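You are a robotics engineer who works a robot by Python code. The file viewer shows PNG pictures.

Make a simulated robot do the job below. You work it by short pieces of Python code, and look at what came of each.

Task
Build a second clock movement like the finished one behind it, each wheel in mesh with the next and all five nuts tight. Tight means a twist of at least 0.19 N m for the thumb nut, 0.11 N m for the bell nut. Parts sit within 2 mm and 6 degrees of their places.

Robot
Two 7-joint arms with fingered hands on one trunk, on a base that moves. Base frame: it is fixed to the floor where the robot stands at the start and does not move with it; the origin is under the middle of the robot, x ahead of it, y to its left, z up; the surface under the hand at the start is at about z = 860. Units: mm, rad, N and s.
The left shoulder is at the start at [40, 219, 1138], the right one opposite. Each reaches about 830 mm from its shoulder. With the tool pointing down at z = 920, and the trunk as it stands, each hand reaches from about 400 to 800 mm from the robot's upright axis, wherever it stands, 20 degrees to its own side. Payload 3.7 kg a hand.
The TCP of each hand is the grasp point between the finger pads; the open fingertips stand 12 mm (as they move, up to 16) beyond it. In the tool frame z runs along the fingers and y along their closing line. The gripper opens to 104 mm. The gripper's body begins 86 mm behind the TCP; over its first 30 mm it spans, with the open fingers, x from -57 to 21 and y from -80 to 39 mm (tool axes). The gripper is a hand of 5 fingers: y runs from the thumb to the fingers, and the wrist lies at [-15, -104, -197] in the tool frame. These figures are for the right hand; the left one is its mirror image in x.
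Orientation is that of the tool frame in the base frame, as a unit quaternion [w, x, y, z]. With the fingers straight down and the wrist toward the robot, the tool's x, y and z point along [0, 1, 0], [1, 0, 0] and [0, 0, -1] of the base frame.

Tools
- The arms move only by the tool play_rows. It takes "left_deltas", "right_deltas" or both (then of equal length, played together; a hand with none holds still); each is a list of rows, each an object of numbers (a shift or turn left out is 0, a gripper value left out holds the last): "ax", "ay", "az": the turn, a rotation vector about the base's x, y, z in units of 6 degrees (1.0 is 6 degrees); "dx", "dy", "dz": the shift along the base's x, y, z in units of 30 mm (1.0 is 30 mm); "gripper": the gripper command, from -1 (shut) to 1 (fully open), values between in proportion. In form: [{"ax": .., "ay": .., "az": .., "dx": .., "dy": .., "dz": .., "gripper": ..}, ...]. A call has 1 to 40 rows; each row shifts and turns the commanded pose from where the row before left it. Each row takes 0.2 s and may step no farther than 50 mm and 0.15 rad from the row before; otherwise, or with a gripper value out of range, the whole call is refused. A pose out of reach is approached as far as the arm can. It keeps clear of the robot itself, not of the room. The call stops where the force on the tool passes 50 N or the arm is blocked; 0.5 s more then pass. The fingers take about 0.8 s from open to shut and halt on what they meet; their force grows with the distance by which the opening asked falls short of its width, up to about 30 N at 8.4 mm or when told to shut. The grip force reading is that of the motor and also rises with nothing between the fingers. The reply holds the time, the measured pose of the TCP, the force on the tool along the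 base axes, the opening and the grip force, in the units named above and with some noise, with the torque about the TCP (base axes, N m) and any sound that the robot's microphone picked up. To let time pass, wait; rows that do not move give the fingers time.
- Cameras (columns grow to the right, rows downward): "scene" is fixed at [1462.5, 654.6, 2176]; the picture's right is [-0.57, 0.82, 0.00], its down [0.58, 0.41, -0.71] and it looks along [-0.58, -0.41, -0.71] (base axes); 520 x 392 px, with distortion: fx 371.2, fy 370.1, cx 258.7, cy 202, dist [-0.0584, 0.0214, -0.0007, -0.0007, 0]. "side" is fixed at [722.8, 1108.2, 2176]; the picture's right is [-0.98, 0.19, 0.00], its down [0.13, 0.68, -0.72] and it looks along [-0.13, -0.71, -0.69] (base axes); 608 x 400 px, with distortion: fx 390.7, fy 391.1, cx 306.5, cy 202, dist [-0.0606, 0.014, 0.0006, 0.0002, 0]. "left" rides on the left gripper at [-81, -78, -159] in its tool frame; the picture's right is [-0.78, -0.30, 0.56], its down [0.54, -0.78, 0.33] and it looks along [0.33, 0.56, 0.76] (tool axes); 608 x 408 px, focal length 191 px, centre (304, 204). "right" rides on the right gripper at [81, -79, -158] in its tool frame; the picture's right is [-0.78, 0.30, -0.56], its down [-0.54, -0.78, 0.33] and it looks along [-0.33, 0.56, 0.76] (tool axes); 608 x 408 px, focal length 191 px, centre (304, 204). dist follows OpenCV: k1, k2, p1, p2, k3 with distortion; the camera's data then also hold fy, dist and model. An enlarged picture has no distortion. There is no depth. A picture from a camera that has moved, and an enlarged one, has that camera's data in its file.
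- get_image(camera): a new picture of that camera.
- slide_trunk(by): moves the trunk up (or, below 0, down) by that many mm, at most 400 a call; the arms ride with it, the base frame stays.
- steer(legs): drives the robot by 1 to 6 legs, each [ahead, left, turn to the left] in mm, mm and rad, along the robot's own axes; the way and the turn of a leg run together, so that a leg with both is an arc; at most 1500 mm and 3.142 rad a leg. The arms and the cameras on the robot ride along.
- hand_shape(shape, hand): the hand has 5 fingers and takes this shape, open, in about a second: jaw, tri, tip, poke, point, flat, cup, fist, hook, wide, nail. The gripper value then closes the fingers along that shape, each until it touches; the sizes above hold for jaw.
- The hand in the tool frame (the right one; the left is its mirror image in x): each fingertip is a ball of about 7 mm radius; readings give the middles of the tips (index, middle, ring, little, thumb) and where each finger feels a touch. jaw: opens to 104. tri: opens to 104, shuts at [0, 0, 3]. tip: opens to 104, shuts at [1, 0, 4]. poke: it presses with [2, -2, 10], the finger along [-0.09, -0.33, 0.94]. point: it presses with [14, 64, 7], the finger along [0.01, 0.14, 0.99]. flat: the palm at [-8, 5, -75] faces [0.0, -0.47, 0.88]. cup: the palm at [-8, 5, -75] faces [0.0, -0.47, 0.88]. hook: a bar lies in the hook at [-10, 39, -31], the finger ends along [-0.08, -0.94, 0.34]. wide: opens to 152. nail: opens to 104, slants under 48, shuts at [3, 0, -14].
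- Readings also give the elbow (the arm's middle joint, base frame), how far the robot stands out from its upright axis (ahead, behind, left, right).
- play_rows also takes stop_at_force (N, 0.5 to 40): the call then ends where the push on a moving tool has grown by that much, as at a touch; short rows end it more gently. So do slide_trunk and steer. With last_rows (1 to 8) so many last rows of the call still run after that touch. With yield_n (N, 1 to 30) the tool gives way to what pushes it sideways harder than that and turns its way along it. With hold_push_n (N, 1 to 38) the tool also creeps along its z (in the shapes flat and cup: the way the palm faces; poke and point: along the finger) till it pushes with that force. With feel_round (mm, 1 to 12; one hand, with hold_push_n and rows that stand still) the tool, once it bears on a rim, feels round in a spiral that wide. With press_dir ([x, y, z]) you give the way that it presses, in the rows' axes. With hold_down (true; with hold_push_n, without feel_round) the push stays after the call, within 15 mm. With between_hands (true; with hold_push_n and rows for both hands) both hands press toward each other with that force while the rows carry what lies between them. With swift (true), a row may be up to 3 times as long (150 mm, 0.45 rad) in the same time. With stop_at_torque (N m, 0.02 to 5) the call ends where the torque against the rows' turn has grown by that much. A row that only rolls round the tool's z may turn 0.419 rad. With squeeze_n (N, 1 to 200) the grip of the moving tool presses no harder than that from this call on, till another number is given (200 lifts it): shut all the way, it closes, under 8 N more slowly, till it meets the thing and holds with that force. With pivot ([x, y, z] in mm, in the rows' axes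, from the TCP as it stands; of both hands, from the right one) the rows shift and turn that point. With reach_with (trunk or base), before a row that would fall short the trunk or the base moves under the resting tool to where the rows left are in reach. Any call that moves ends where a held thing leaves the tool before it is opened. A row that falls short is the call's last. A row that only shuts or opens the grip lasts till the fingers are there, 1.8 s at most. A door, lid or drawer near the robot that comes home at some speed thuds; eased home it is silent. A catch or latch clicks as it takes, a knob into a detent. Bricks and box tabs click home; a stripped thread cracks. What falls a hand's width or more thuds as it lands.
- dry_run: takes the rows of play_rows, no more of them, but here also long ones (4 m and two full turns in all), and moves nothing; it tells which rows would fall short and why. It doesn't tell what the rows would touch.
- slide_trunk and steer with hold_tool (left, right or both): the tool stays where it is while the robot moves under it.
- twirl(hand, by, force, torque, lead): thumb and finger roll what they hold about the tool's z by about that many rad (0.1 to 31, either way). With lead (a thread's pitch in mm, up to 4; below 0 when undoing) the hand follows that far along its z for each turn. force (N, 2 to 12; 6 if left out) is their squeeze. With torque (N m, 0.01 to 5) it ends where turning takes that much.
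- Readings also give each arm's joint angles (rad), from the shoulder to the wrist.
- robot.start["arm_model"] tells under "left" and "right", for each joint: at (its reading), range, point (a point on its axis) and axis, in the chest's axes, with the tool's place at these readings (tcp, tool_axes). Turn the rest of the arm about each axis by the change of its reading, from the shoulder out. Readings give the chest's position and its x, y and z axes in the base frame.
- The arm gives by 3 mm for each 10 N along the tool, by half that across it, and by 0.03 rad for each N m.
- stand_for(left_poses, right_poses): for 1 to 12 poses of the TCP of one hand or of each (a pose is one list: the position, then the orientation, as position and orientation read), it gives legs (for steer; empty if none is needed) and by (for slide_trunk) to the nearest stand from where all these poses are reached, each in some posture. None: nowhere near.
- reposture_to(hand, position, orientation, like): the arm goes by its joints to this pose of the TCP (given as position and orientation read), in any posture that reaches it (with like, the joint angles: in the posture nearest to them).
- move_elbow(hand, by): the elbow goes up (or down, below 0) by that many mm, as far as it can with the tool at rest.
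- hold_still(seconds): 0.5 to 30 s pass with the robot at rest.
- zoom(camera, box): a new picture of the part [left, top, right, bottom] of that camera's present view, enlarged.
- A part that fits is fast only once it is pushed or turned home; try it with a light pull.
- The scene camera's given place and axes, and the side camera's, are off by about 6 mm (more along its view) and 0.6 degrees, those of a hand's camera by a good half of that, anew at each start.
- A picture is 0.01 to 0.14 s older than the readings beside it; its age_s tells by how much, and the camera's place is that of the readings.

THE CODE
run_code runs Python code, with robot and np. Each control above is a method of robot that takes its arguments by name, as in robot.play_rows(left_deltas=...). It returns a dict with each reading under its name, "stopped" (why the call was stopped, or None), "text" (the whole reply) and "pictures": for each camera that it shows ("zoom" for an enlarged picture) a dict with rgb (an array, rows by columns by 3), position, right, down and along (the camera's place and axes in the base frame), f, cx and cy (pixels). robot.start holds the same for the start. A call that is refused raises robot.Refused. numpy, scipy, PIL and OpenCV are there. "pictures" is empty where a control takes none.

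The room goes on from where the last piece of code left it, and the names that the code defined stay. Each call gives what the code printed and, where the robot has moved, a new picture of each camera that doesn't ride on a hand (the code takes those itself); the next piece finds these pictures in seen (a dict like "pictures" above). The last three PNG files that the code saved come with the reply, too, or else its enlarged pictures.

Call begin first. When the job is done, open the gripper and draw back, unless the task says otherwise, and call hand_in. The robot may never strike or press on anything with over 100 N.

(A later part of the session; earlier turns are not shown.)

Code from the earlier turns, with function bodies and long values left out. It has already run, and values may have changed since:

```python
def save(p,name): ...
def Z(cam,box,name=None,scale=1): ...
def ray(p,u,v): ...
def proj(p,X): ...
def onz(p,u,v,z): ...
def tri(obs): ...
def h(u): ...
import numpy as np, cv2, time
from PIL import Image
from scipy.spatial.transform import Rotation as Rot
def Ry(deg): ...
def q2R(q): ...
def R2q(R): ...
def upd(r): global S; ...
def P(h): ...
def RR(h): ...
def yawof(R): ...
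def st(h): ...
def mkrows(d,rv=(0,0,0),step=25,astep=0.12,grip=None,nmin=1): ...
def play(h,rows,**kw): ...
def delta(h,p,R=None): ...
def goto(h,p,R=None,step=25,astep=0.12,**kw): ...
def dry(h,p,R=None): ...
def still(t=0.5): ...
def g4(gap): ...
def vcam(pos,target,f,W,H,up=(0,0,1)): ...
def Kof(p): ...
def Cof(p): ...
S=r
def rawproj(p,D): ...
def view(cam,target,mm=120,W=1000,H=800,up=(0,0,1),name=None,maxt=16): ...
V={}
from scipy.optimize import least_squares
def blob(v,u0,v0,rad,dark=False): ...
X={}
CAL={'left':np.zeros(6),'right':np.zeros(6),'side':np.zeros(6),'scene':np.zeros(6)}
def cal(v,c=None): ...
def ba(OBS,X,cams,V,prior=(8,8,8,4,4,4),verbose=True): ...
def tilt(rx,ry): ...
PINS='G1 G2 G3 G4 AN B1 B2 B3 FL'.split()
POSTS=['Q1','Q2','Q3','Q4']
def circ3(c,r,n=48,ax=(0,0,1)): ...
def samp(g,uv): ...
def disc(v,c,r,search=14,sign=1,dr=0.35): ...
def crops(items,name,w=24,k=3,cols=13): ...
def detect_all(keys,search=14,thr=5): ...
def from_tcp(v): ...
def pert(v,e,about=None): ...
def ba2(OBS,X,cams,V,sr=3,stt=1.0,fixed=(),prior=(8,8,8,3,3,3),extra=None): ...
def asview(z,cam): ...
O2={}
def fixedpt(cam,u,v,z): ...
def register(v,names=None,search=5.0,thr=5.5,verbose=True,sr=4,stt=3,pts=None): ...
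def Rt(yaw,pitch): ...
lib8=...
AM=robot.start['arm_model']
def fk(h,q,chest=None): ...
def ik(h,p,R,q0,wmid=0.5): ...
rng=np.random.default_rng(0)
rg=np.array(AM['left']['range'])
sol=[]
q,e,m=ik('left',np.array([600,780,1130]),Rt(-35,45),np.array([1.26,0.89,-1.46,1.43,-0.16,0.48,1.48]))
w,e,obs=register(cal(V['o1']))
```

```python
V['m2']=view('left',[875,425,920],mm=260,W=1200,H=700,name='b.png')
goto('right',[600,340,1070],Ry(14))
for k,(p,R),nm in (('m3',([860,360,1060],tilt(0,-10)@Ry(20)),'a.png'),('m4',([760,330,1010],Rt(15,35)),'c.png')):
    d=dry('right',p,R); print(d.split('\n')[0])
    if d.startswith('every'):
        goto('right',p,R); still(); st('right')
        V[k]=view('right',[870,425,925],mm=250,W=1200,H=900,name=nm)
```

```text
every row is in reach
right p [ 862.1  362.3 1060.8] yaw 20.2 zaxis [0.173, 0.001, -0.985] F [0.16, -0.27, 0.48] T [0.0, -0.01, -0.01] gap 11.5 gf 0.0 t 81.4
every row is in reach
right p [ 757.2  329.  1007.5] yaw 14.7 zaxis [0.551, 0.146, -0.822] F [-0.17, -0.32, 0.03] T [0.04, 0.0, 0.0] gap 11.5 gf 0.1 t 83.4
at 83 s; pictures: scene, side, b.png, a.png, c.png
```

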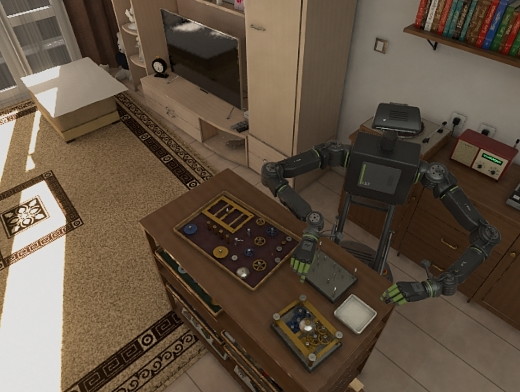

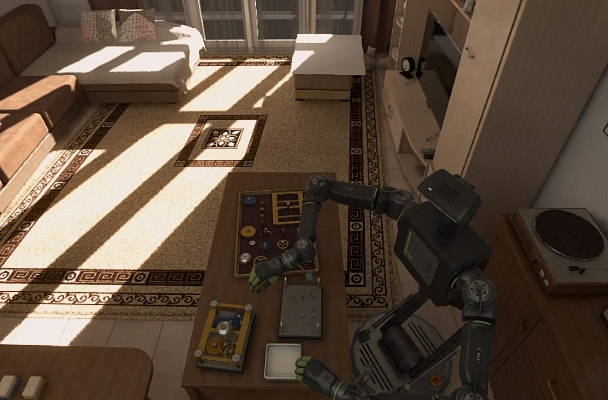

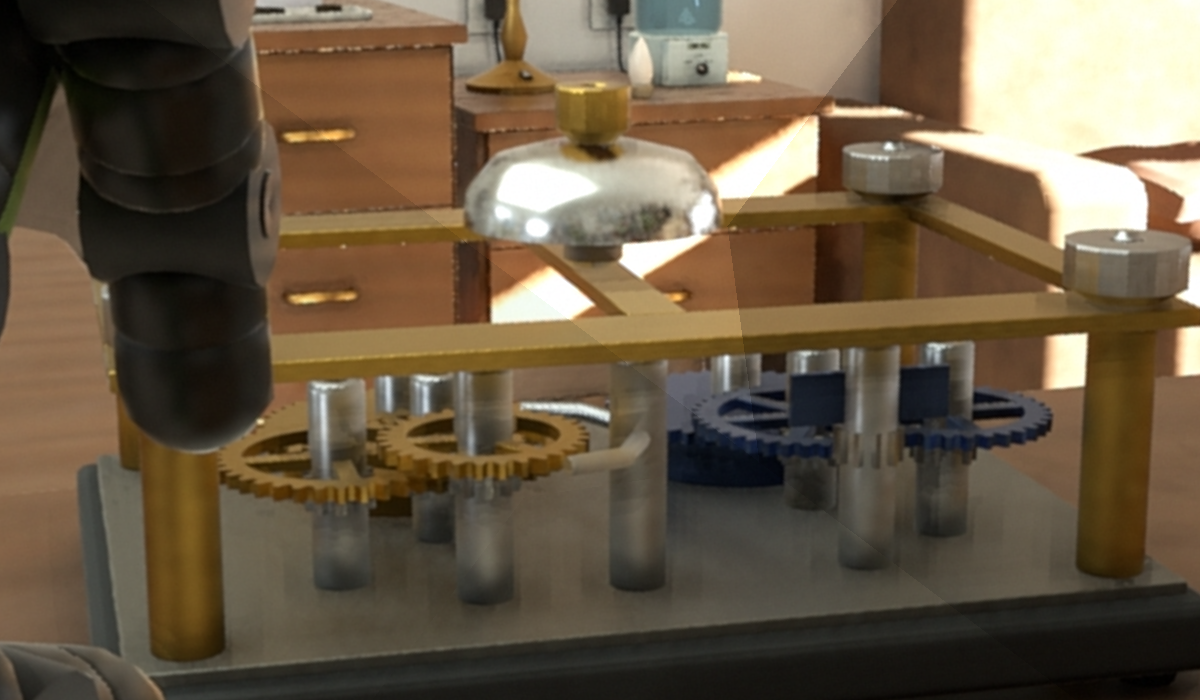

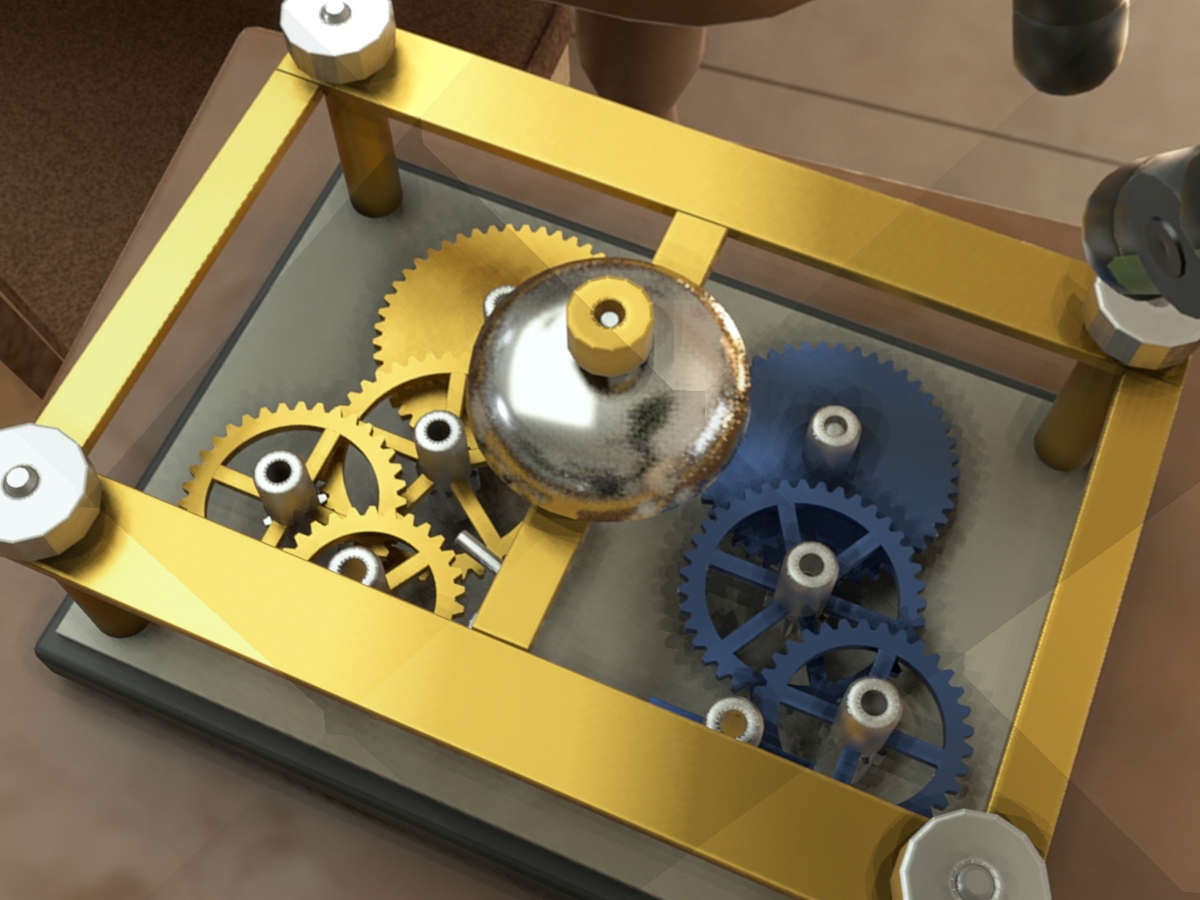

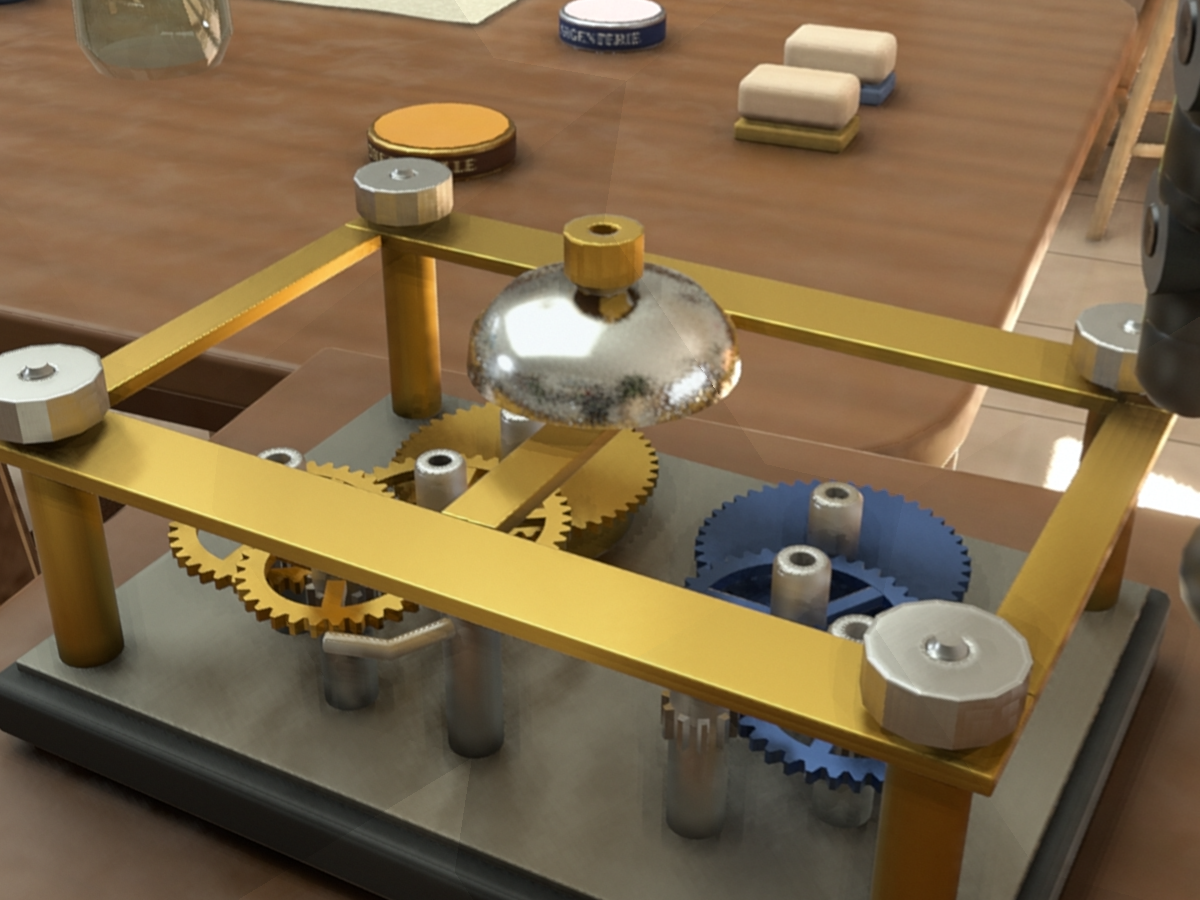

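```python
goto('right',[720,250,1060],Ry(0))
for k,(p,R),tg,nm in (('t2',([720,-30,1040],Ry(-20)),[690,50,890],'a.png'),('t3',([720,-200,1040],Ry(-35)),[680,-130,890],'b.png'),('t4',([620,-120,1020],Ry(-10)),[600,20,890],'c.png')):
    d=dry('right',p,R); print(d.split('\n')[0])
    if d.startswith('every'):
        goto('right',p,R); still(); st('right')
        V[k]=view('right',tg,mm=340,W=1300,H=1000,up=(1,0,0),name=nm)
```

```text
every row is in reach
right p [ 720.2  -32.  1038.4] yaw -20.0 zaxis [-0.001, 0.004, -1.0] F [0.13, 0.07, 0.21] T [0.0, 0.0, -0.05] gap 11.5 gf 0.1 t 89.1
every row is in reach
right p [ 719.7 -196.7 1041.8] yaw -34.9 zaxis [0.003, -0.005, -1.0] F [-0.28, -0.46, 0.25] T [-0.02, 0.01, -0.01] gap 11.5 gf 0.1 t 91.9
every row is in reach
right p [ 620.7 -122.5 1018.2] yaw -10.1 zaxis [-0.003, -0.003, -1.0] F [-0.23, -0.01, 0.02] T [-0.01, -0.02, 0.0] gap 11.5 gf 0.0 t 94.3
at 94 s; pictures: scene, side, a.png, b.png, c.png
```

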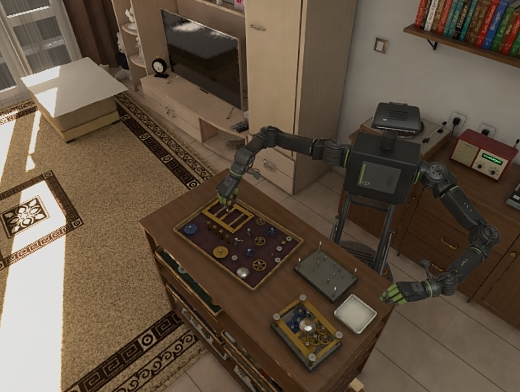

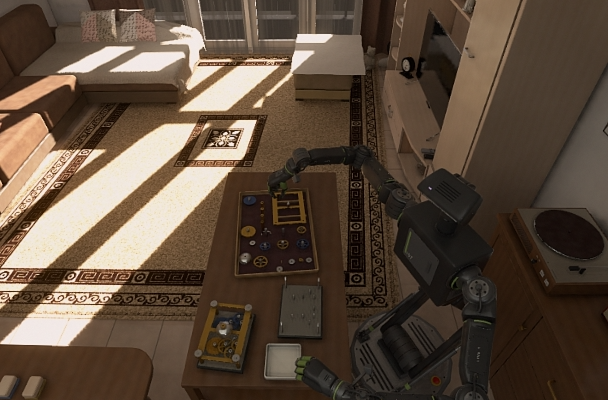

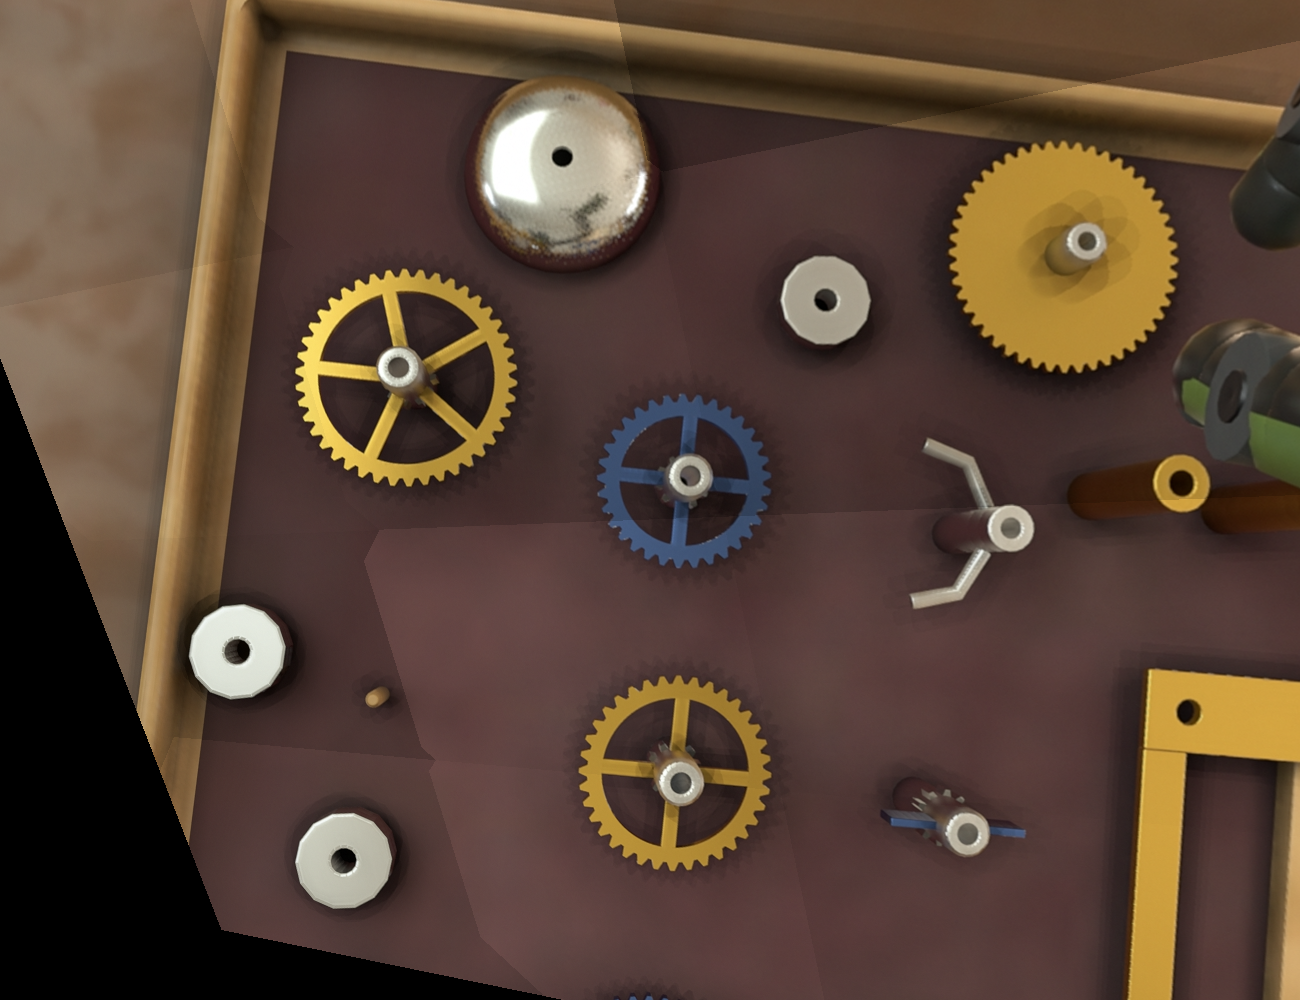

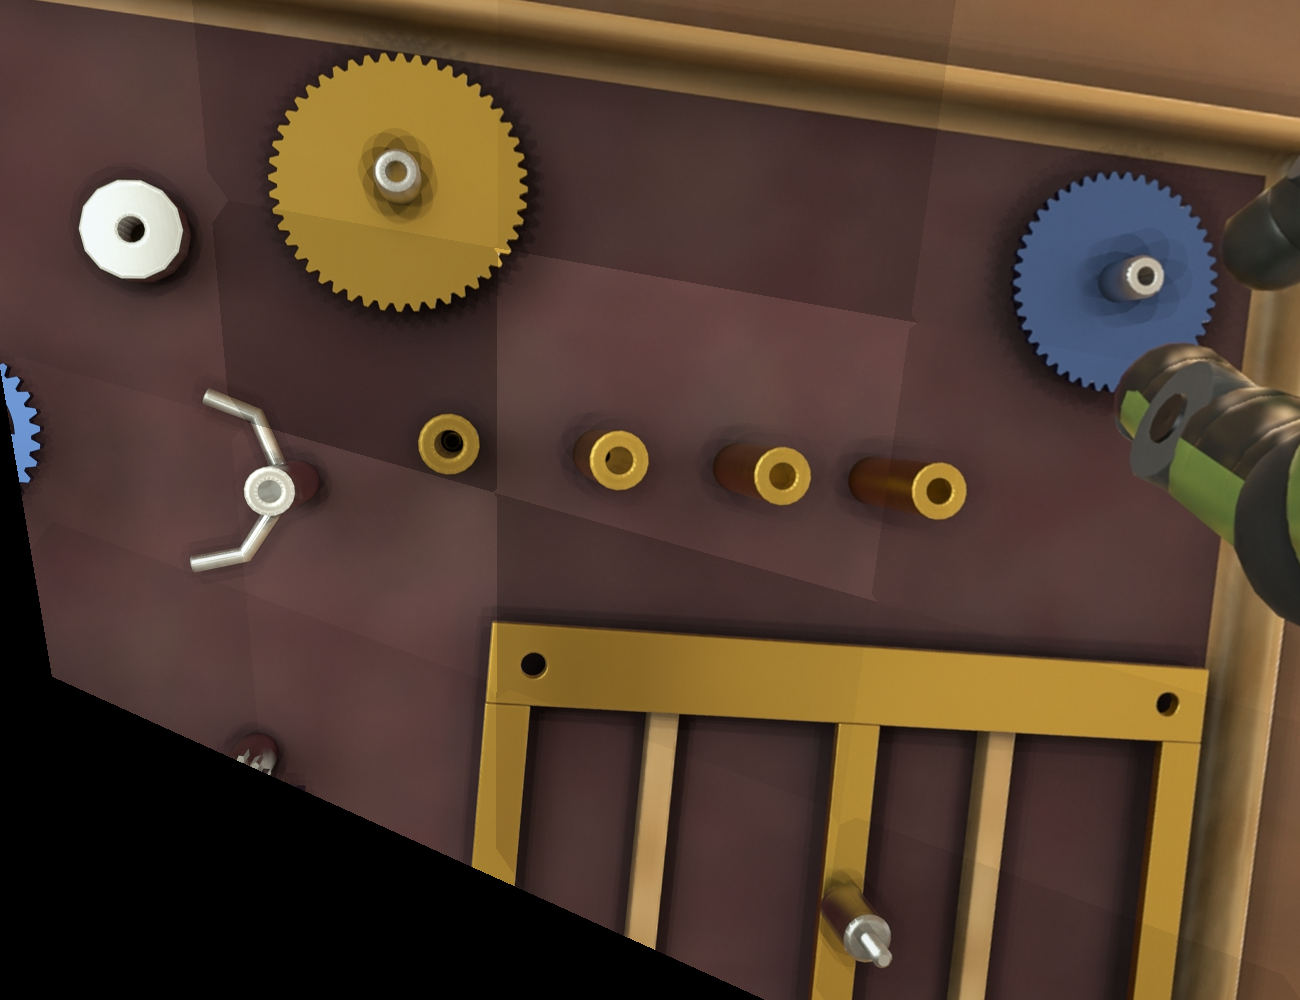

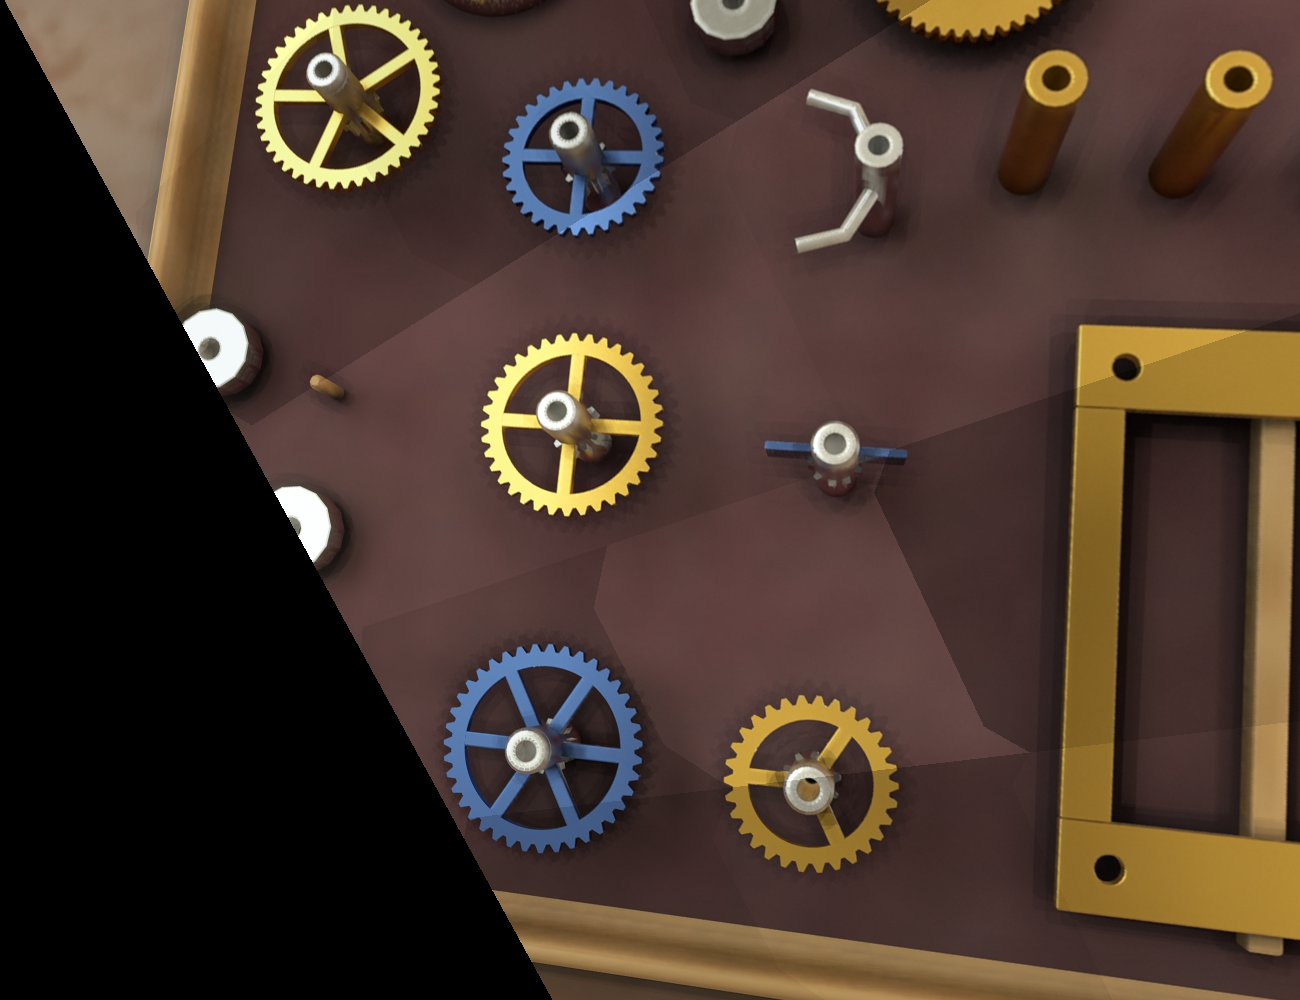

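```python
O3=dict(O2)
for k in list(O3):
    if k[0] in('z1','z2','m1') : O3.pop(k)
ren={'brass barrel':'brassB','pil':'pil1'}
O3={(k,ren.get(n,n)):v for (k,n),v in O3.items()}; X['brassB']=X['brass barrel'];X['pil1']=X['pil']
cl={'t2':dict(bell=(562,156),nutA=(825,299),brassB=(1087,241),brass5=(398,367),blue4=(690,475),anchor=(1010,527),pil1=(1182,482),nutB=(237,650),nutC=(343,859),brass4=(680,783),fly=(967,834),f4=(1188,711)),
't3':dict(nutA=(131,229),brassB=(396,170),blueB=(1145,275),anchor=(269,491),pil1=(448,443),pil2=(619,460),pil3=(782,475),pil4=(939,490),f4=(533,664),f1=(1167,703),fpost=(883,960)),
't4':dict(brass5=(323,69),blue4=(568,130),anchor=(879,145),pil1=(1056,77),pil2=(1238,78),nutB=(209,347),brass4=(556,410),fly=(834,442),blue6=(525,750),esc=(809,790),f4=(1126,366),f3=(1109,868))}
for k,d in cl.items():
    for n,uv in d.items(): O3[k,n]=np.array(uv,float)
for n,uv in dict(blueB=(275,203),pil4=(438,263),pil3=(438,342),pil2=(439,422),pil1=(440,505),f1=(595,159),f2=(924,138),f3=(966,491),f4=(612,514),fpost=(771,251),brassB=(256,601),anchor=(485,598),fly=(706,594),esc=(940,579)).items(): O3['z4',n]=np.array([h(uv[0]),h(uv[1])])
for n,uv in dict(pil4=(47,158),pil3=(103,198),pil2=(161,239),f1=(12,62),f4=(268,235),f3=(436,94),fpost=(219,32)).items(): O3['z5',n]=np.array([h(uv[0]),h(uv[1])])
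V['z8']=asview(Z('scene',[175,185,265,253]),'scene')
for n in {n for k,n in O3}:
    ob=[(cal(V[k]),*O3[k,m]) for k,m in O3 if m==n]
    if n not in PINS+POSTS and len(ob)>1: X[n]=tri(ob)[0]
O3.pop(('z4','f2'))
c,E,p=ba2(O3,X,['side','scene'],V,fixed=PINS+POSTS); CAL.update(c); X.update(p)
for n in p:
    if n not in PINS+POSTS: print(n,p[n])
VC={k:pert(cal(V[k]),E[k],V[k].get('tcp')) for k in E}
X['f2']=onz(VC['z4'],h(924),h(138),X['f1'][2]);print(X['f2'])
def ortho(v,c,mm=80,n=500,z=None):
    c=np.array(c,float).copy()
    if z is not None: c[2]=z
    t=(np.arange(n)-(n-1)/2)*mm/n;G=np.zeros((n,n,3));G[...,0]=c[0]-t[:,None];G[...,1]=c[1]-t[None,:];G[...,2]=c[2]
    uv=proj(v,G).astype(np.float32);return cv2.remap(v['rgb'],uv[...,0],uv[...,1],cv2.INTER_CUBIC)
```

```text
p1 10 rms 0.016 max 0.03 [-0.03  1.    0.62 -0.62 -0.85 -0.71]
t1 8 rms 0.037 max 0.11 [ 1.16  1.33 -1.52  0.18 -0.53  0.  ]
t2 12 rms 0.055 max 0.13 [-0.01 -1.76  0.63  1.94 -0.61  0.15]
t3 11 rms 0.045 max 0.11 [ 0.73 -0.54  0.18  1.52 -0.51 -0.23]
t4 12 rms 0.044 max 0.13 [-1.33 -2.83 -1.5   0.13  0.56  0.76]
z3 15 rms 0.212 max 0.55 [ 0.  0. -0. -0.  0. -0.]
z4 13 rms 0.214 max 0.43 [-0. -0.  0.  0. -0.  0.]
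z5 22 rms 0.261 max 0.83 [ 0. -0. -0.  0.  0. -0.]
z6 13 rms 0.153 max 0.25 [ 0. -0.  0.  0.  0. -0.]
z7 13 rms 0.245 max 0.53 [-0.  0.  0. -0. -0.  0.]
{'side': array([-3.5 , -5.86, -3.63,  7.14, -5.12, -7.18]), 'scene': array([ -7.5 , -15.41,  -0.86,  -3.9 ,  -8.79,   0.81])}
anchor [689.16 -42.36 911.91]
bell [790.63  69.71 882.5 ]
bellnut [563.78 123.09 877.38]
blue4 [701.77  37.26 907.61]
blue6 [541.6   47.52 901.36]
blueB [ 745.33 -268.75  896.19]
brass4 [626.35  39.41 907.46]
brass5 [728.71 109.99 901.82]
brassB [766.94 -71.03 894.87]
esc [534.45 -22.58 913.02]
f1 [ 623.26 -291.    877.07]
f3 [513.72 -93.91 877.7 ]
f4 [ 639.76 -105.02  877.89]
fly [614.68 -29.88 913.6 ]
fpost [ 567.9  -192.59  912.75]
nutA [753.83  -3.77 876.94]
nutB [656.75 154.47 877.38]
nutC [601.92 125.78 877.24]
nutD [530.25 130.67 877.09]
pil1 [700.35 -83.67 917.51]
pil2 [ 696.44 -123.6   917.57]
pil3 [ 692.7  -163.49  917.37]
pil4 [ 688.88 -203.21  917.83]
[ 496.82 -280.52  877.07]
at 94 s; pictures: 523_zoom.png
```

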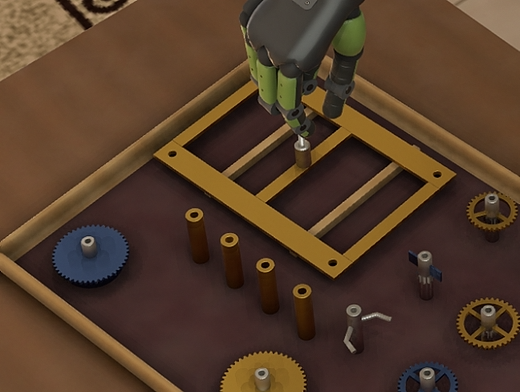

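```python
def colmask(rgb,col):
    a=rgb.astype(np.float32)+4
    if col=='brass': return np.clip((a[...,1]-a[...,2])/(a[...,1]+a[...,2])/0.35,0,1)*np.clip((a[...,1]-50)/40,0,1)
    return np.clip((a[...,2]-a[...,0])/(a[...,0]+a[...,2])/0.2,0,1)
def polar(v,m,c,r0,r1,nr=60,nt=1440,ax=(0,0,1)):
    r=np.linspace(r0,r1,nr);u=circ3((0,0,0),1,nt,ax)
    return r,samp(m,proj(v,np.array(c)+r[:,None,None]*u[None]))
WH={}
for n,col,ks in (('brassB','brass',('t2','t3')),('brass5','brass',('t2','t4','t1')),('brass4','brass',('t2','t4','t1')),('esc','brass',('t4',)),('blueB','blue',('t3',)),('blue6','blue',('t4',)),('blue4','blue',('t2','t4','t1'))):
    for k in ks:
        v=VC[k];m=colmask(v['rgb'],col);best=None
        for dz in np.arange(8,20,0.5):
            c=X[n]-[0,0,dz];r,pm=polar(v,m,c,16,37,106)
            pr=pm.mean(1);F=np.abs(np.fft.rfft(pm,axis=1))[:,25:70]/720
            i,j=np.unravel_index(F.argmax(),F.shape)
            if best is None or F.max()>best[0]: best=(F.max(),dz,r[i],j+25,r[np.where(pr>0.15)[0].max()],r[np.where(pr>0.8*pr.max())[0].max()])
        print(n,k,np.array(best))
w1=pert(cal(V['p1']),E['p1'],V['p1']['tcp'])
# plate height from corners in p1 and r1
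wr,_,_=register(cal(V['r1']))
print(tri([(w1,191,510),(wr,206,657)]),tri([(w1,1103,685),(wr,931,824)]))
print('tray floor',tri([(VC['t2'],372,700),(VC['t4'],318,382),(VC['t1'],497,450)]))
```

```text
brassB t2 [ 0.58 15.   32.2  48.   33.   31.2 ]
brassB t3 [ 0.61 15.5  32.   48.   32.8  31.  ]
brass5 t2 [ 0.6 14.5 28.  42.  28.8 26.8]
brass5 t4 [ 0.35 15.   28.4  42.   29.   27.2 ]
brass5 t1 [ 0.52 15.   28.   42.   29.   27.  ]
brass4 t2 [ 0.61 15.   24.   36.   24.8  22.8 ]
brass4 t4 [ 0.51 15.5  24.2  36.   25.   23.  ]
brass4 t1 [ 0.57 15.   24.2  36.   25.   23.  ]
esc t4 [ 0.57 16.5  20.   30.   20.8  19.  ]
blueB t3 [ 0.41 15.5  30.4  45.   30.8  29.2 ]
blue6 t4 [ 0.61 15.5  26.2  39.   26.8  25.  ]
blue4 t2 [ 0.6 15.  22.  33.  22.6 20.8]
blue4 t4 [ 0.57 16.   22.6  33.   23.2  21.6 ]
blue4 t1 [ 0.4 16.5 22.8 35.  23.6 22.2]
reg 12 of 13 rms 0.061 e [ 0.1  -0.97 -1.57 -0.22  0.54 -0.16]
(array([551.86, 474.7 , 880.63]), [0.16, 0.16]) (array([506.52, 269.08, 883.46]), [0.05, 0.05])
tray floor (array([643.98, 118.1 , 880.23]), [0.42, 0.44, 0.32])
at 94 s; pictures: none, as the robot has not moved
```

```python
rk=[k for k in V if V[k]['cam']=='right']
CM={'right':Rot.from_matrix([Cof(V[k]['raw'])@V[k]['R'] for k in rk]).mean().as_matrix(),'left':Rot.from_matrix([Cof(V[k]['raw'])@V[k]['R'] for k in V if V[k]['cam']=='left']).mean().as_matrix()}
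MOUNT={'right':np.array([80.2,-75.0,-160.5]),'left':np.mean([(cal(V[k])['position']-V[k]['tcp'])@V[k]['R'] for k in V if V[k]['cam']=='left'],0)}
print(CM,MOUNT)
lib9=r'''
def calt(v):
    o=cal(v);h=v['cam']
    if h in CM:
        o['Rt']=Rot.from_matrix(Cof(v['raw']).T@CM[h]).as_matrix();o['pt']=o['position']-o['Rt']@MOUNT[h]
    return o
def pert(v,e,about=None):
    M=Rot.from_rotvec(np.array(e[:3])*1e-3).as_matrix();o=dict(v)
    if about is None: about=v['position']
    o['position']=about+M@(v['position']-about)+e[3:6]
    for k in('right','down','along'): o[k]=M@v[k]
    if 'Rt' in v: o['Rt']=M@v['Rt'];o['pt']=about+M@(v['pt']-about)+e[3:6]
    return o
def look(cam,target,**kw):
    v=calt(view(cam,target,**kw))
    if cam in CM: v['tips']=np.array(S[cam+'_fingertips'])
    return v
def t2w(v,p): return v['pt']+np.array(p)@v['Rt'].T
def w2t(v,p): return (np.array(p)-v['pt'])@v['Rt']
def poly(im,uv,col=(255,0,0),closed=True):
    cv2.polylines(im,[np.round(np.array(uv)*16).astype(np.int32)],closed,col,1,cv2.LINE_AA,4)
def drawtips(v,im,r=7):
    for i in(0,4):
        c=t2w(v,v['tips'][i]);poly(im,proj(v,circ3(c,r,48,c-v['position'])),(0,255,255))
def show(im,name): Image.fromarray(im).save(name)
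'''
open('lib9.py','w').write(lib9); exec(lib9)
goto('right',[767,-71,940],Ry(-15)); play('right',[{'gripper':g4(22)}]); still(); st('right'); print(S['right_fingertips'],S['right_joint angles'])
v=look('right',[767,-71,910],mm=110,W=1000,H=1000); im=v['rgb'].copy(); drawtips(v,im)
poly(im,proj(v,circ3(X['brassB'],5.5)));poly(im,proj(v,circ3(X['brassB']-[0,0,15],33)));show(im,'a.png')
print(v['pt'],P('right'))
```

```text
{'right': array([[-0.78,  0.3 , -0.56],
       [-0.53, -0.78,  0.33],
       [-0.33,  0.56,  0.76]]), 'left': array([[-0.78, -0.3 ,  0.56],
       [ 0.53, -0.78,  0.33],
       [ 0.33,  0.56,  0.76]])} {'right': array([  80.2,  -75. , -160.5]), 'left': array([ -80.89,  -77.73, -159.37])}
right p [766.  -69.2 942.5] yaw -14.9 zaxis [0.004, 0.001, -1.0] F [0.25, 0.44, 0.24] T [-0.02, 0.02, -0.02] gap 21.1 gf 0.1 t 97.6
[[0.7, 16.7, 3.8], [-9.1, -2.4, -46.4], [-25.1, -6.9, -54.8], [-37.0, -8.0, -62.0], [0.3, -18.8, 2.5]] [1.616, 1.227, -1.667, 1.262, -1.92, 0.981, -2.478]
[766.74 -70.1  942.03] [766.  -69.2 942.5]
at 98 s; pictures: scene, side, a.png
```

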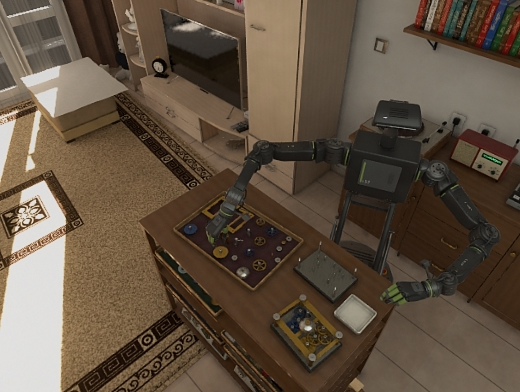

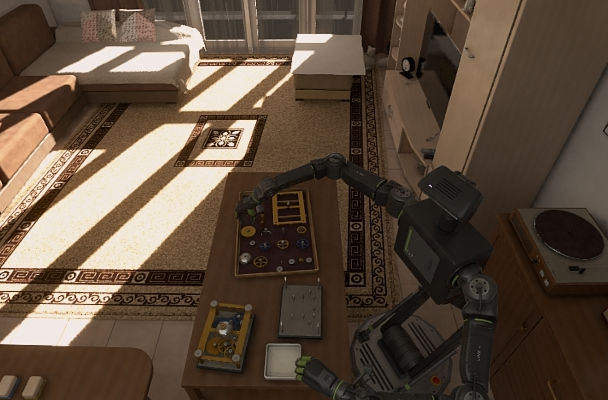

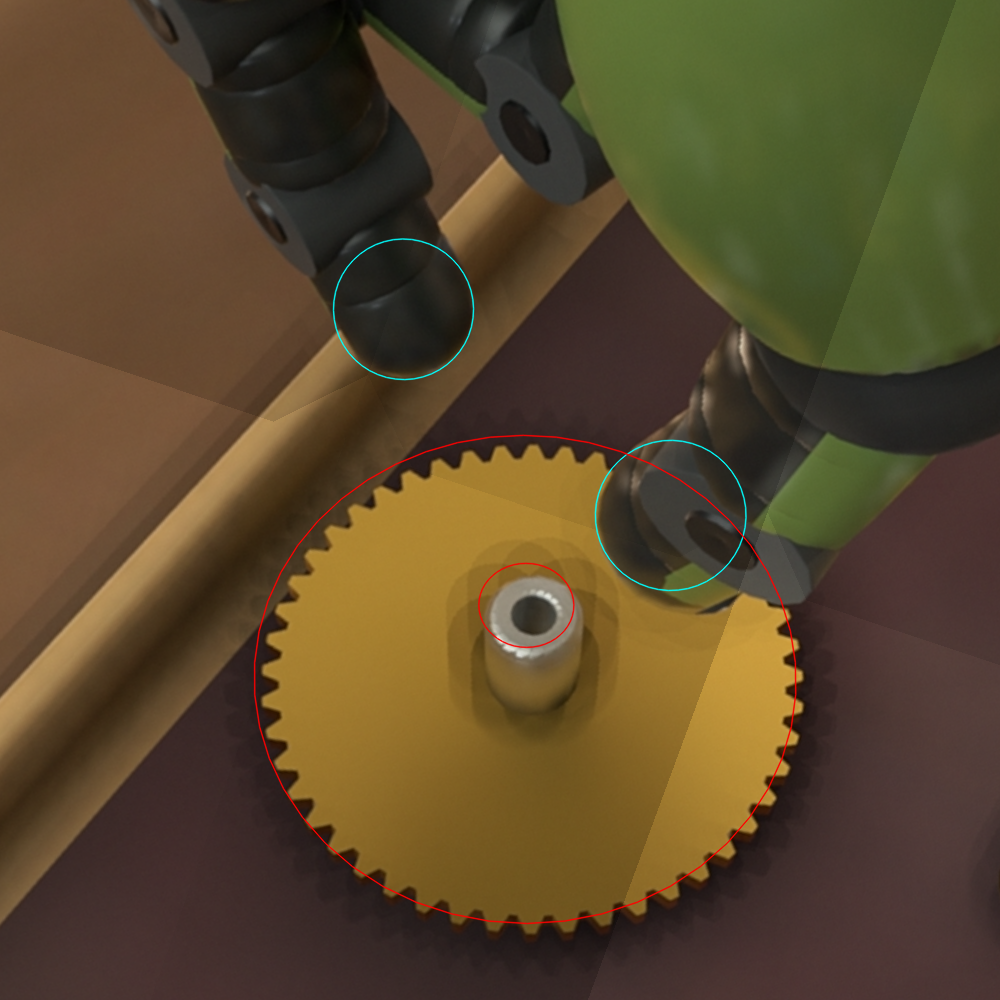

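```python
lib10=r'''
def hub(v,c,search=4,r=2.65,sign=-1):
    """centre of a hole in a top face at about c (height c[2] is trusted)"""
    s=search*v['f']/np.linalg.norm(c-v['position'])
    uv,sc=disc(v,c,r,int(s),sign,dr=0.45)
    return onz(v,uv[0],uv[1],c[2]),sc,uv
def level(v,yaw=None):
    R=v['Rt'];return Rot.from_matrix(Ry(yawof(R) if yaw is None else yaw)@R.T).as_rotvec()
def rel(h,d=(0,0,0),rv=(0,0,0),step=10,**kw):
    return play(h,mkrows(d,rv,step),**kw)
def grip(h,gap,**kw): return play(h,[{'gripper':g4(gap) if gap>0 else -1.0}],**kw)
def tipmid(h='right'):
    t=np.array(S[h+'_fingertips']);return (t[0]+t[4])/2
'''
open('lib10.py','w').write(lib10); exec(lib10)
for gp in (14,11,8,22,11,22):
    grip('right',gp); t=np.array(S['right_fingertips']); print(gp,S['right_finger_gap'],t[0],t[4],tipmid(),P('right'),S['time'])
v=look('right',[767,-71,905],mm=100,W=800,H=800)
c,sc,uv=hub(v,X['brassB']); print(c,sc,v['pt'],w2t(v,c),level(v)*1000)
```

```text
14 14.5 [ 0.9 13.6  2.9] [  0.2 -12.7   3. ] [0.55 0.45 2.95] [766.  -69.1 942.4] 98.5
11 10.8 [ 0.7 12.4  3.6] [ -0.2 -11.1   2.1] [0.25 0.65 2.85] [766.  -69.1 942.5] 99.2
8 6.0 [ 0.7 12.3  5.3] [  0.1 -12.1   3.1] [0.4 0.1 4.2] [766.  -69.1 942.5] 99.7
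22 22.7 [ 0.3 18.   3.9] [ -0.4 -19.    3.7] [-0.05 -0.5   3.8 ] [766.  -69.1 942.5] 100.4
11 9.2 [1.6 6.7 2. ] [ 0.8 -7.3  1. ] [ 1.2 -0.3  1.5] [766.  -69.1 942.5] 101.7
22 21.7 [ 0.2 16.6  4.5] [  0.6 -19.1   3.7] [ 0.4  -1.25  4.1 ] [766.  -69.1 942.5] 102.3
[765.54 -70.19 894.87] 9.960179328918457 [766.74 -70.09 941.93] [-0.49 -1.19 47.05] [-1.5   1.57 -0.  ]
at 102 s; pictures: scene, side, 543_zoom.png, 544_zoom.png, 545_zoom.png
```

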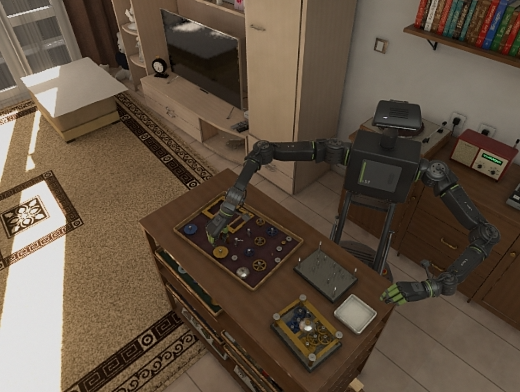

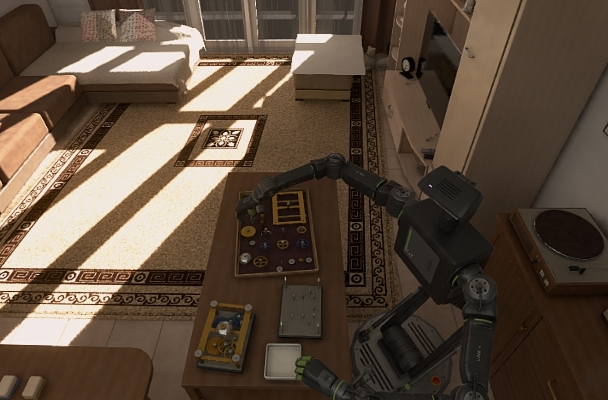

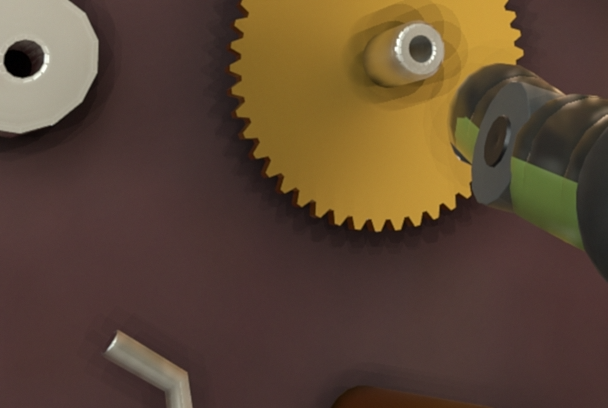

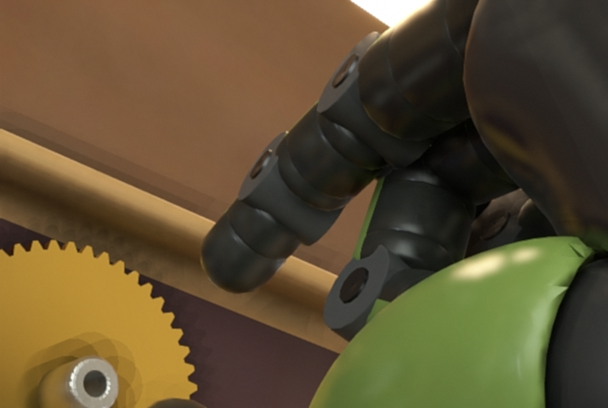

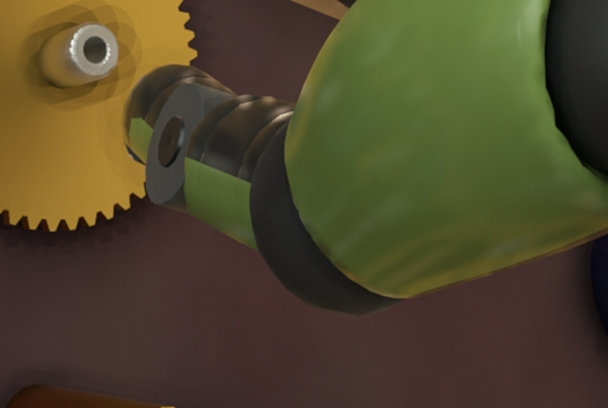

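```python
grip('right',11); print(S['right_finger_gap'],S['right_fingertips'])
for i in range(2):
    still(); print(S['right_finger_gap'],S['right_fingertips'])
v=look('right',P('right')-[0,0,10],mm=70,W=700,H=700); im=v['rgb'].copy(); drawtips(v,im)
grip('right',22); still(); print(S['right_finger_gap'],S['right_fingertips'])
v=look('right',P('right')-[0,0,10],mm=70,W=700,H=700); im2=v['rgb'].copy(); drawtips(v,im2)
show(np.hstack([im,im2]),'a.png')
```

```text
9.1 [[0.9, 11.7, 3.9], [-8.6, -4.6, -48.2], [-24.0, -6.7, -56.1], [-36.3, -7.9, -61.5], [0.7, -11.9, 3.4]]
11.4 [[0.9, 11.7, 3.9], [-9.0, -4.5, -47.1], [-25.4, -7.1, -55.2], [-36.3, -7.9, -61.5], [0.3, -14.7, 2.8]]
11.4 [[0.9, 11.7, 3.9], [-9.0, -4.5, -47.1], [-25.4, -7.1, -55.2], [-36.3, -7.9, -61.5], [0.3, -14.7, 2.8]]
21.7 [[0.3, 17.2, 4.3], [-9.0, -4.5, -47.1], [-25.4, -7.1, -55.2], [-36.3, -7.9, -61.5], [-0.1, -19.3, 3.3]]
at 106 s; pictures: scene, side, a.png
```

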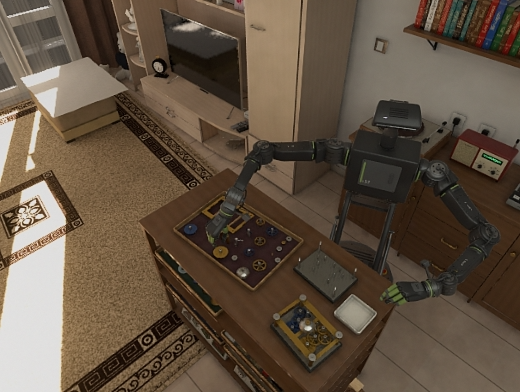

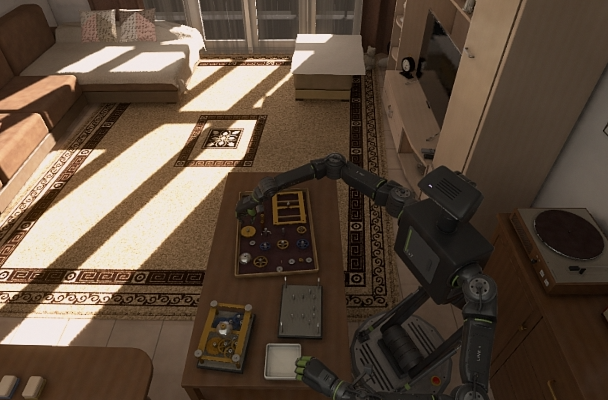

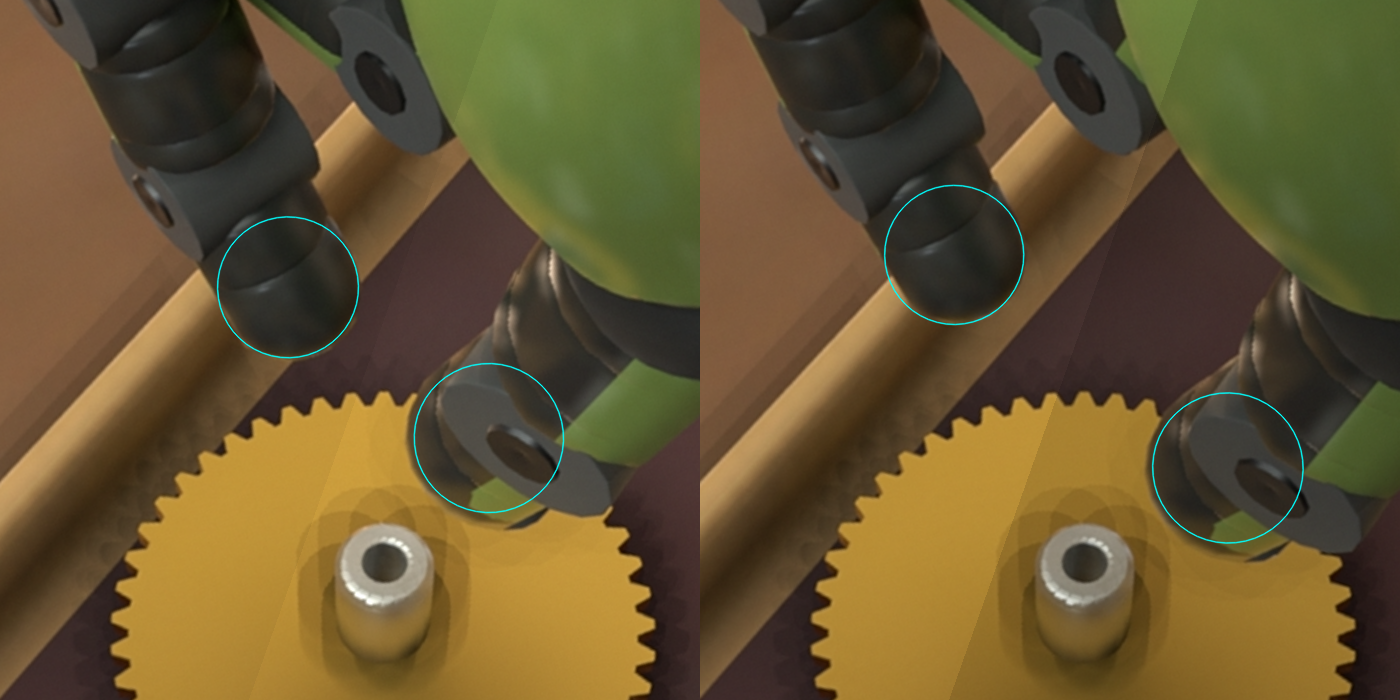

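```python
lib11=r'''
GC=np.array([0.5,-0.4,0.])
def aim(c,dz,yaw=None,n=3,tol=0.35,r=2.65,mm=60,search=3.5,h='right',sign=-1,gc=None):
    """bring TCP dz above the hole centre c, by the hand camera"""
    gc=GC if gc is None else gc
    for i in range(n+1):
        v=look(h,c,mm=mm,W=600,H=600)
        cc,sc,uv=hub(v,c,search,r,sign)
        d=cc+[0,0,dz]-t2w(v,gc);rv=level(v,yaw)
        print('  aim',cc,'sc %.1f'%sc,'d',d,'rv',rv*1000)
        if sc<4: print('  poor detection');return None,v
        if (np.linalg.norm(d[:2])<tol and abs(d[2])<0.7 and np.linalg.norm(rv)<0.007) or i==n: break
        rel(h,d,rv);still()
    return cc,v
'''
open('lib11.py','w').write(lib11); exec(lib11)
cc,v=aim(X['brassB'],14)
st('right'); z0=P('right')[2]
r=play('right',mkrows([0,0,-22],step=1.0),stop_at_force=1.5); print(r['text'])
```

```text
aim [765.51 -70.23 894.87] sc 9.9 d [ -0.96  -0.72 -33.05] rv [-1.48  1.5  -0.  ]
  aim [765.94 -71.07 894.87] sc 7.7 d [-0.09  0.63  0.2 ] rv [0.59 2.38 0.  ]
  aim [765.29 -70.53 894.87] sc 7.8 d [-0.27 -0.34  0.35] rv [-1.33  1.3  -0.  ]
  aim [765.31 -70.52 894.87] sc 7.9 d [-0.24 -0.33  0.45] rv [-1.33  1.26 -0.  ]
right p [765.8 -70.  909.3] yaw -14.9 zaxis [0.004, 0.001, -1.0] F [0.05, -0.17, 0.34] T [-0.02, 0.0, 0.02] gap 21.7 gf 0.1 t 109.5
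STOPPED: stopped in row 18 (right hand): the force on the tool changed by as much as was asked; the commanded pose now lies on the row's line, as far along as the tool got
  >> stopped in row 18 (right hand): the force on the tool changed by as much as was asked; the commanded pose now lies on the row's line, as far along as the tool got
time: 113.7
left_position: [645.9, 608.0, 974.5]
left_orientation: [0.35, 0.855, 0.353, 0.148]
left_ft_force: [0.0, -0.2, -0.2]
left_ft_torque: [-0.04, -0.03, 0.0]
left_finger_gap: 21.5
left_finger_force: 0.0
left_shape: tip
left_fingertips: [[-0.4, 16.8, 4.1], [8.5, -2.9, -47.2], [24.2, -7.3, -54.9], [37.3, -8.3, -62.2], [0.0, -17.9, 3.1]]
left_joint angles: [1.133, 0.855, -1.211, 1.417, -0.527, 0.525, 1.763]
left_elbow: [212.8, 830.6, 1055.5]
right_position: [765.9, -70.1, 892.8]
right_orientation: [-0.001, 0.792, 0.61, -0.003]
right_ft_force: [-0.2, 0.4, -0.4]
right_ft_torque: [-0.04, 0.01, -0.04]
right_finger_gap: 21.6
right_finger_force: 0.0
right_shape: tip
right_fingertips: [[0.3, 17.2, 4.3], [-9.0, -4.5, -47.1], [-25.4, -7.1, -55.2], [-36.3, -7.9, -61.5], [-0.1, -19.3, 3.3]]
right_touch: [[3.2, 18.9, 12.5], -, -, -, -]
right_joint angles: [1.518, 1.215, -1.674, 1.246, -1.946, 0.892, -2.438]
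right_elbow: [374.6, -117.3, 1135.9]
right joints allow a turn about the tool's z of: [1.571, -0.175]
trunk travel left (down, up): [-381.0, 90.0]
robot x, y, heading: [88.2, 335.7, 0.244]
stands out: [649.0, 355.0, 518.0, 625.0]
chest position: [89.2, 337.0, 1143.8]
chest axes: [[0.97, 0.2432, -0.0023], [-0.2432, 0.97, 0.0009], [0.0024, -0.0003, 1.0]]
stopped in row 18 (right hand): the force on the tool changed by as much as was asked; the commanded pose now lies on the row's line, as far along as the tool got
at 114 s; pictures: scene, side, 571_zoom.png, 575_zoom.png, 576_zoom.png
```

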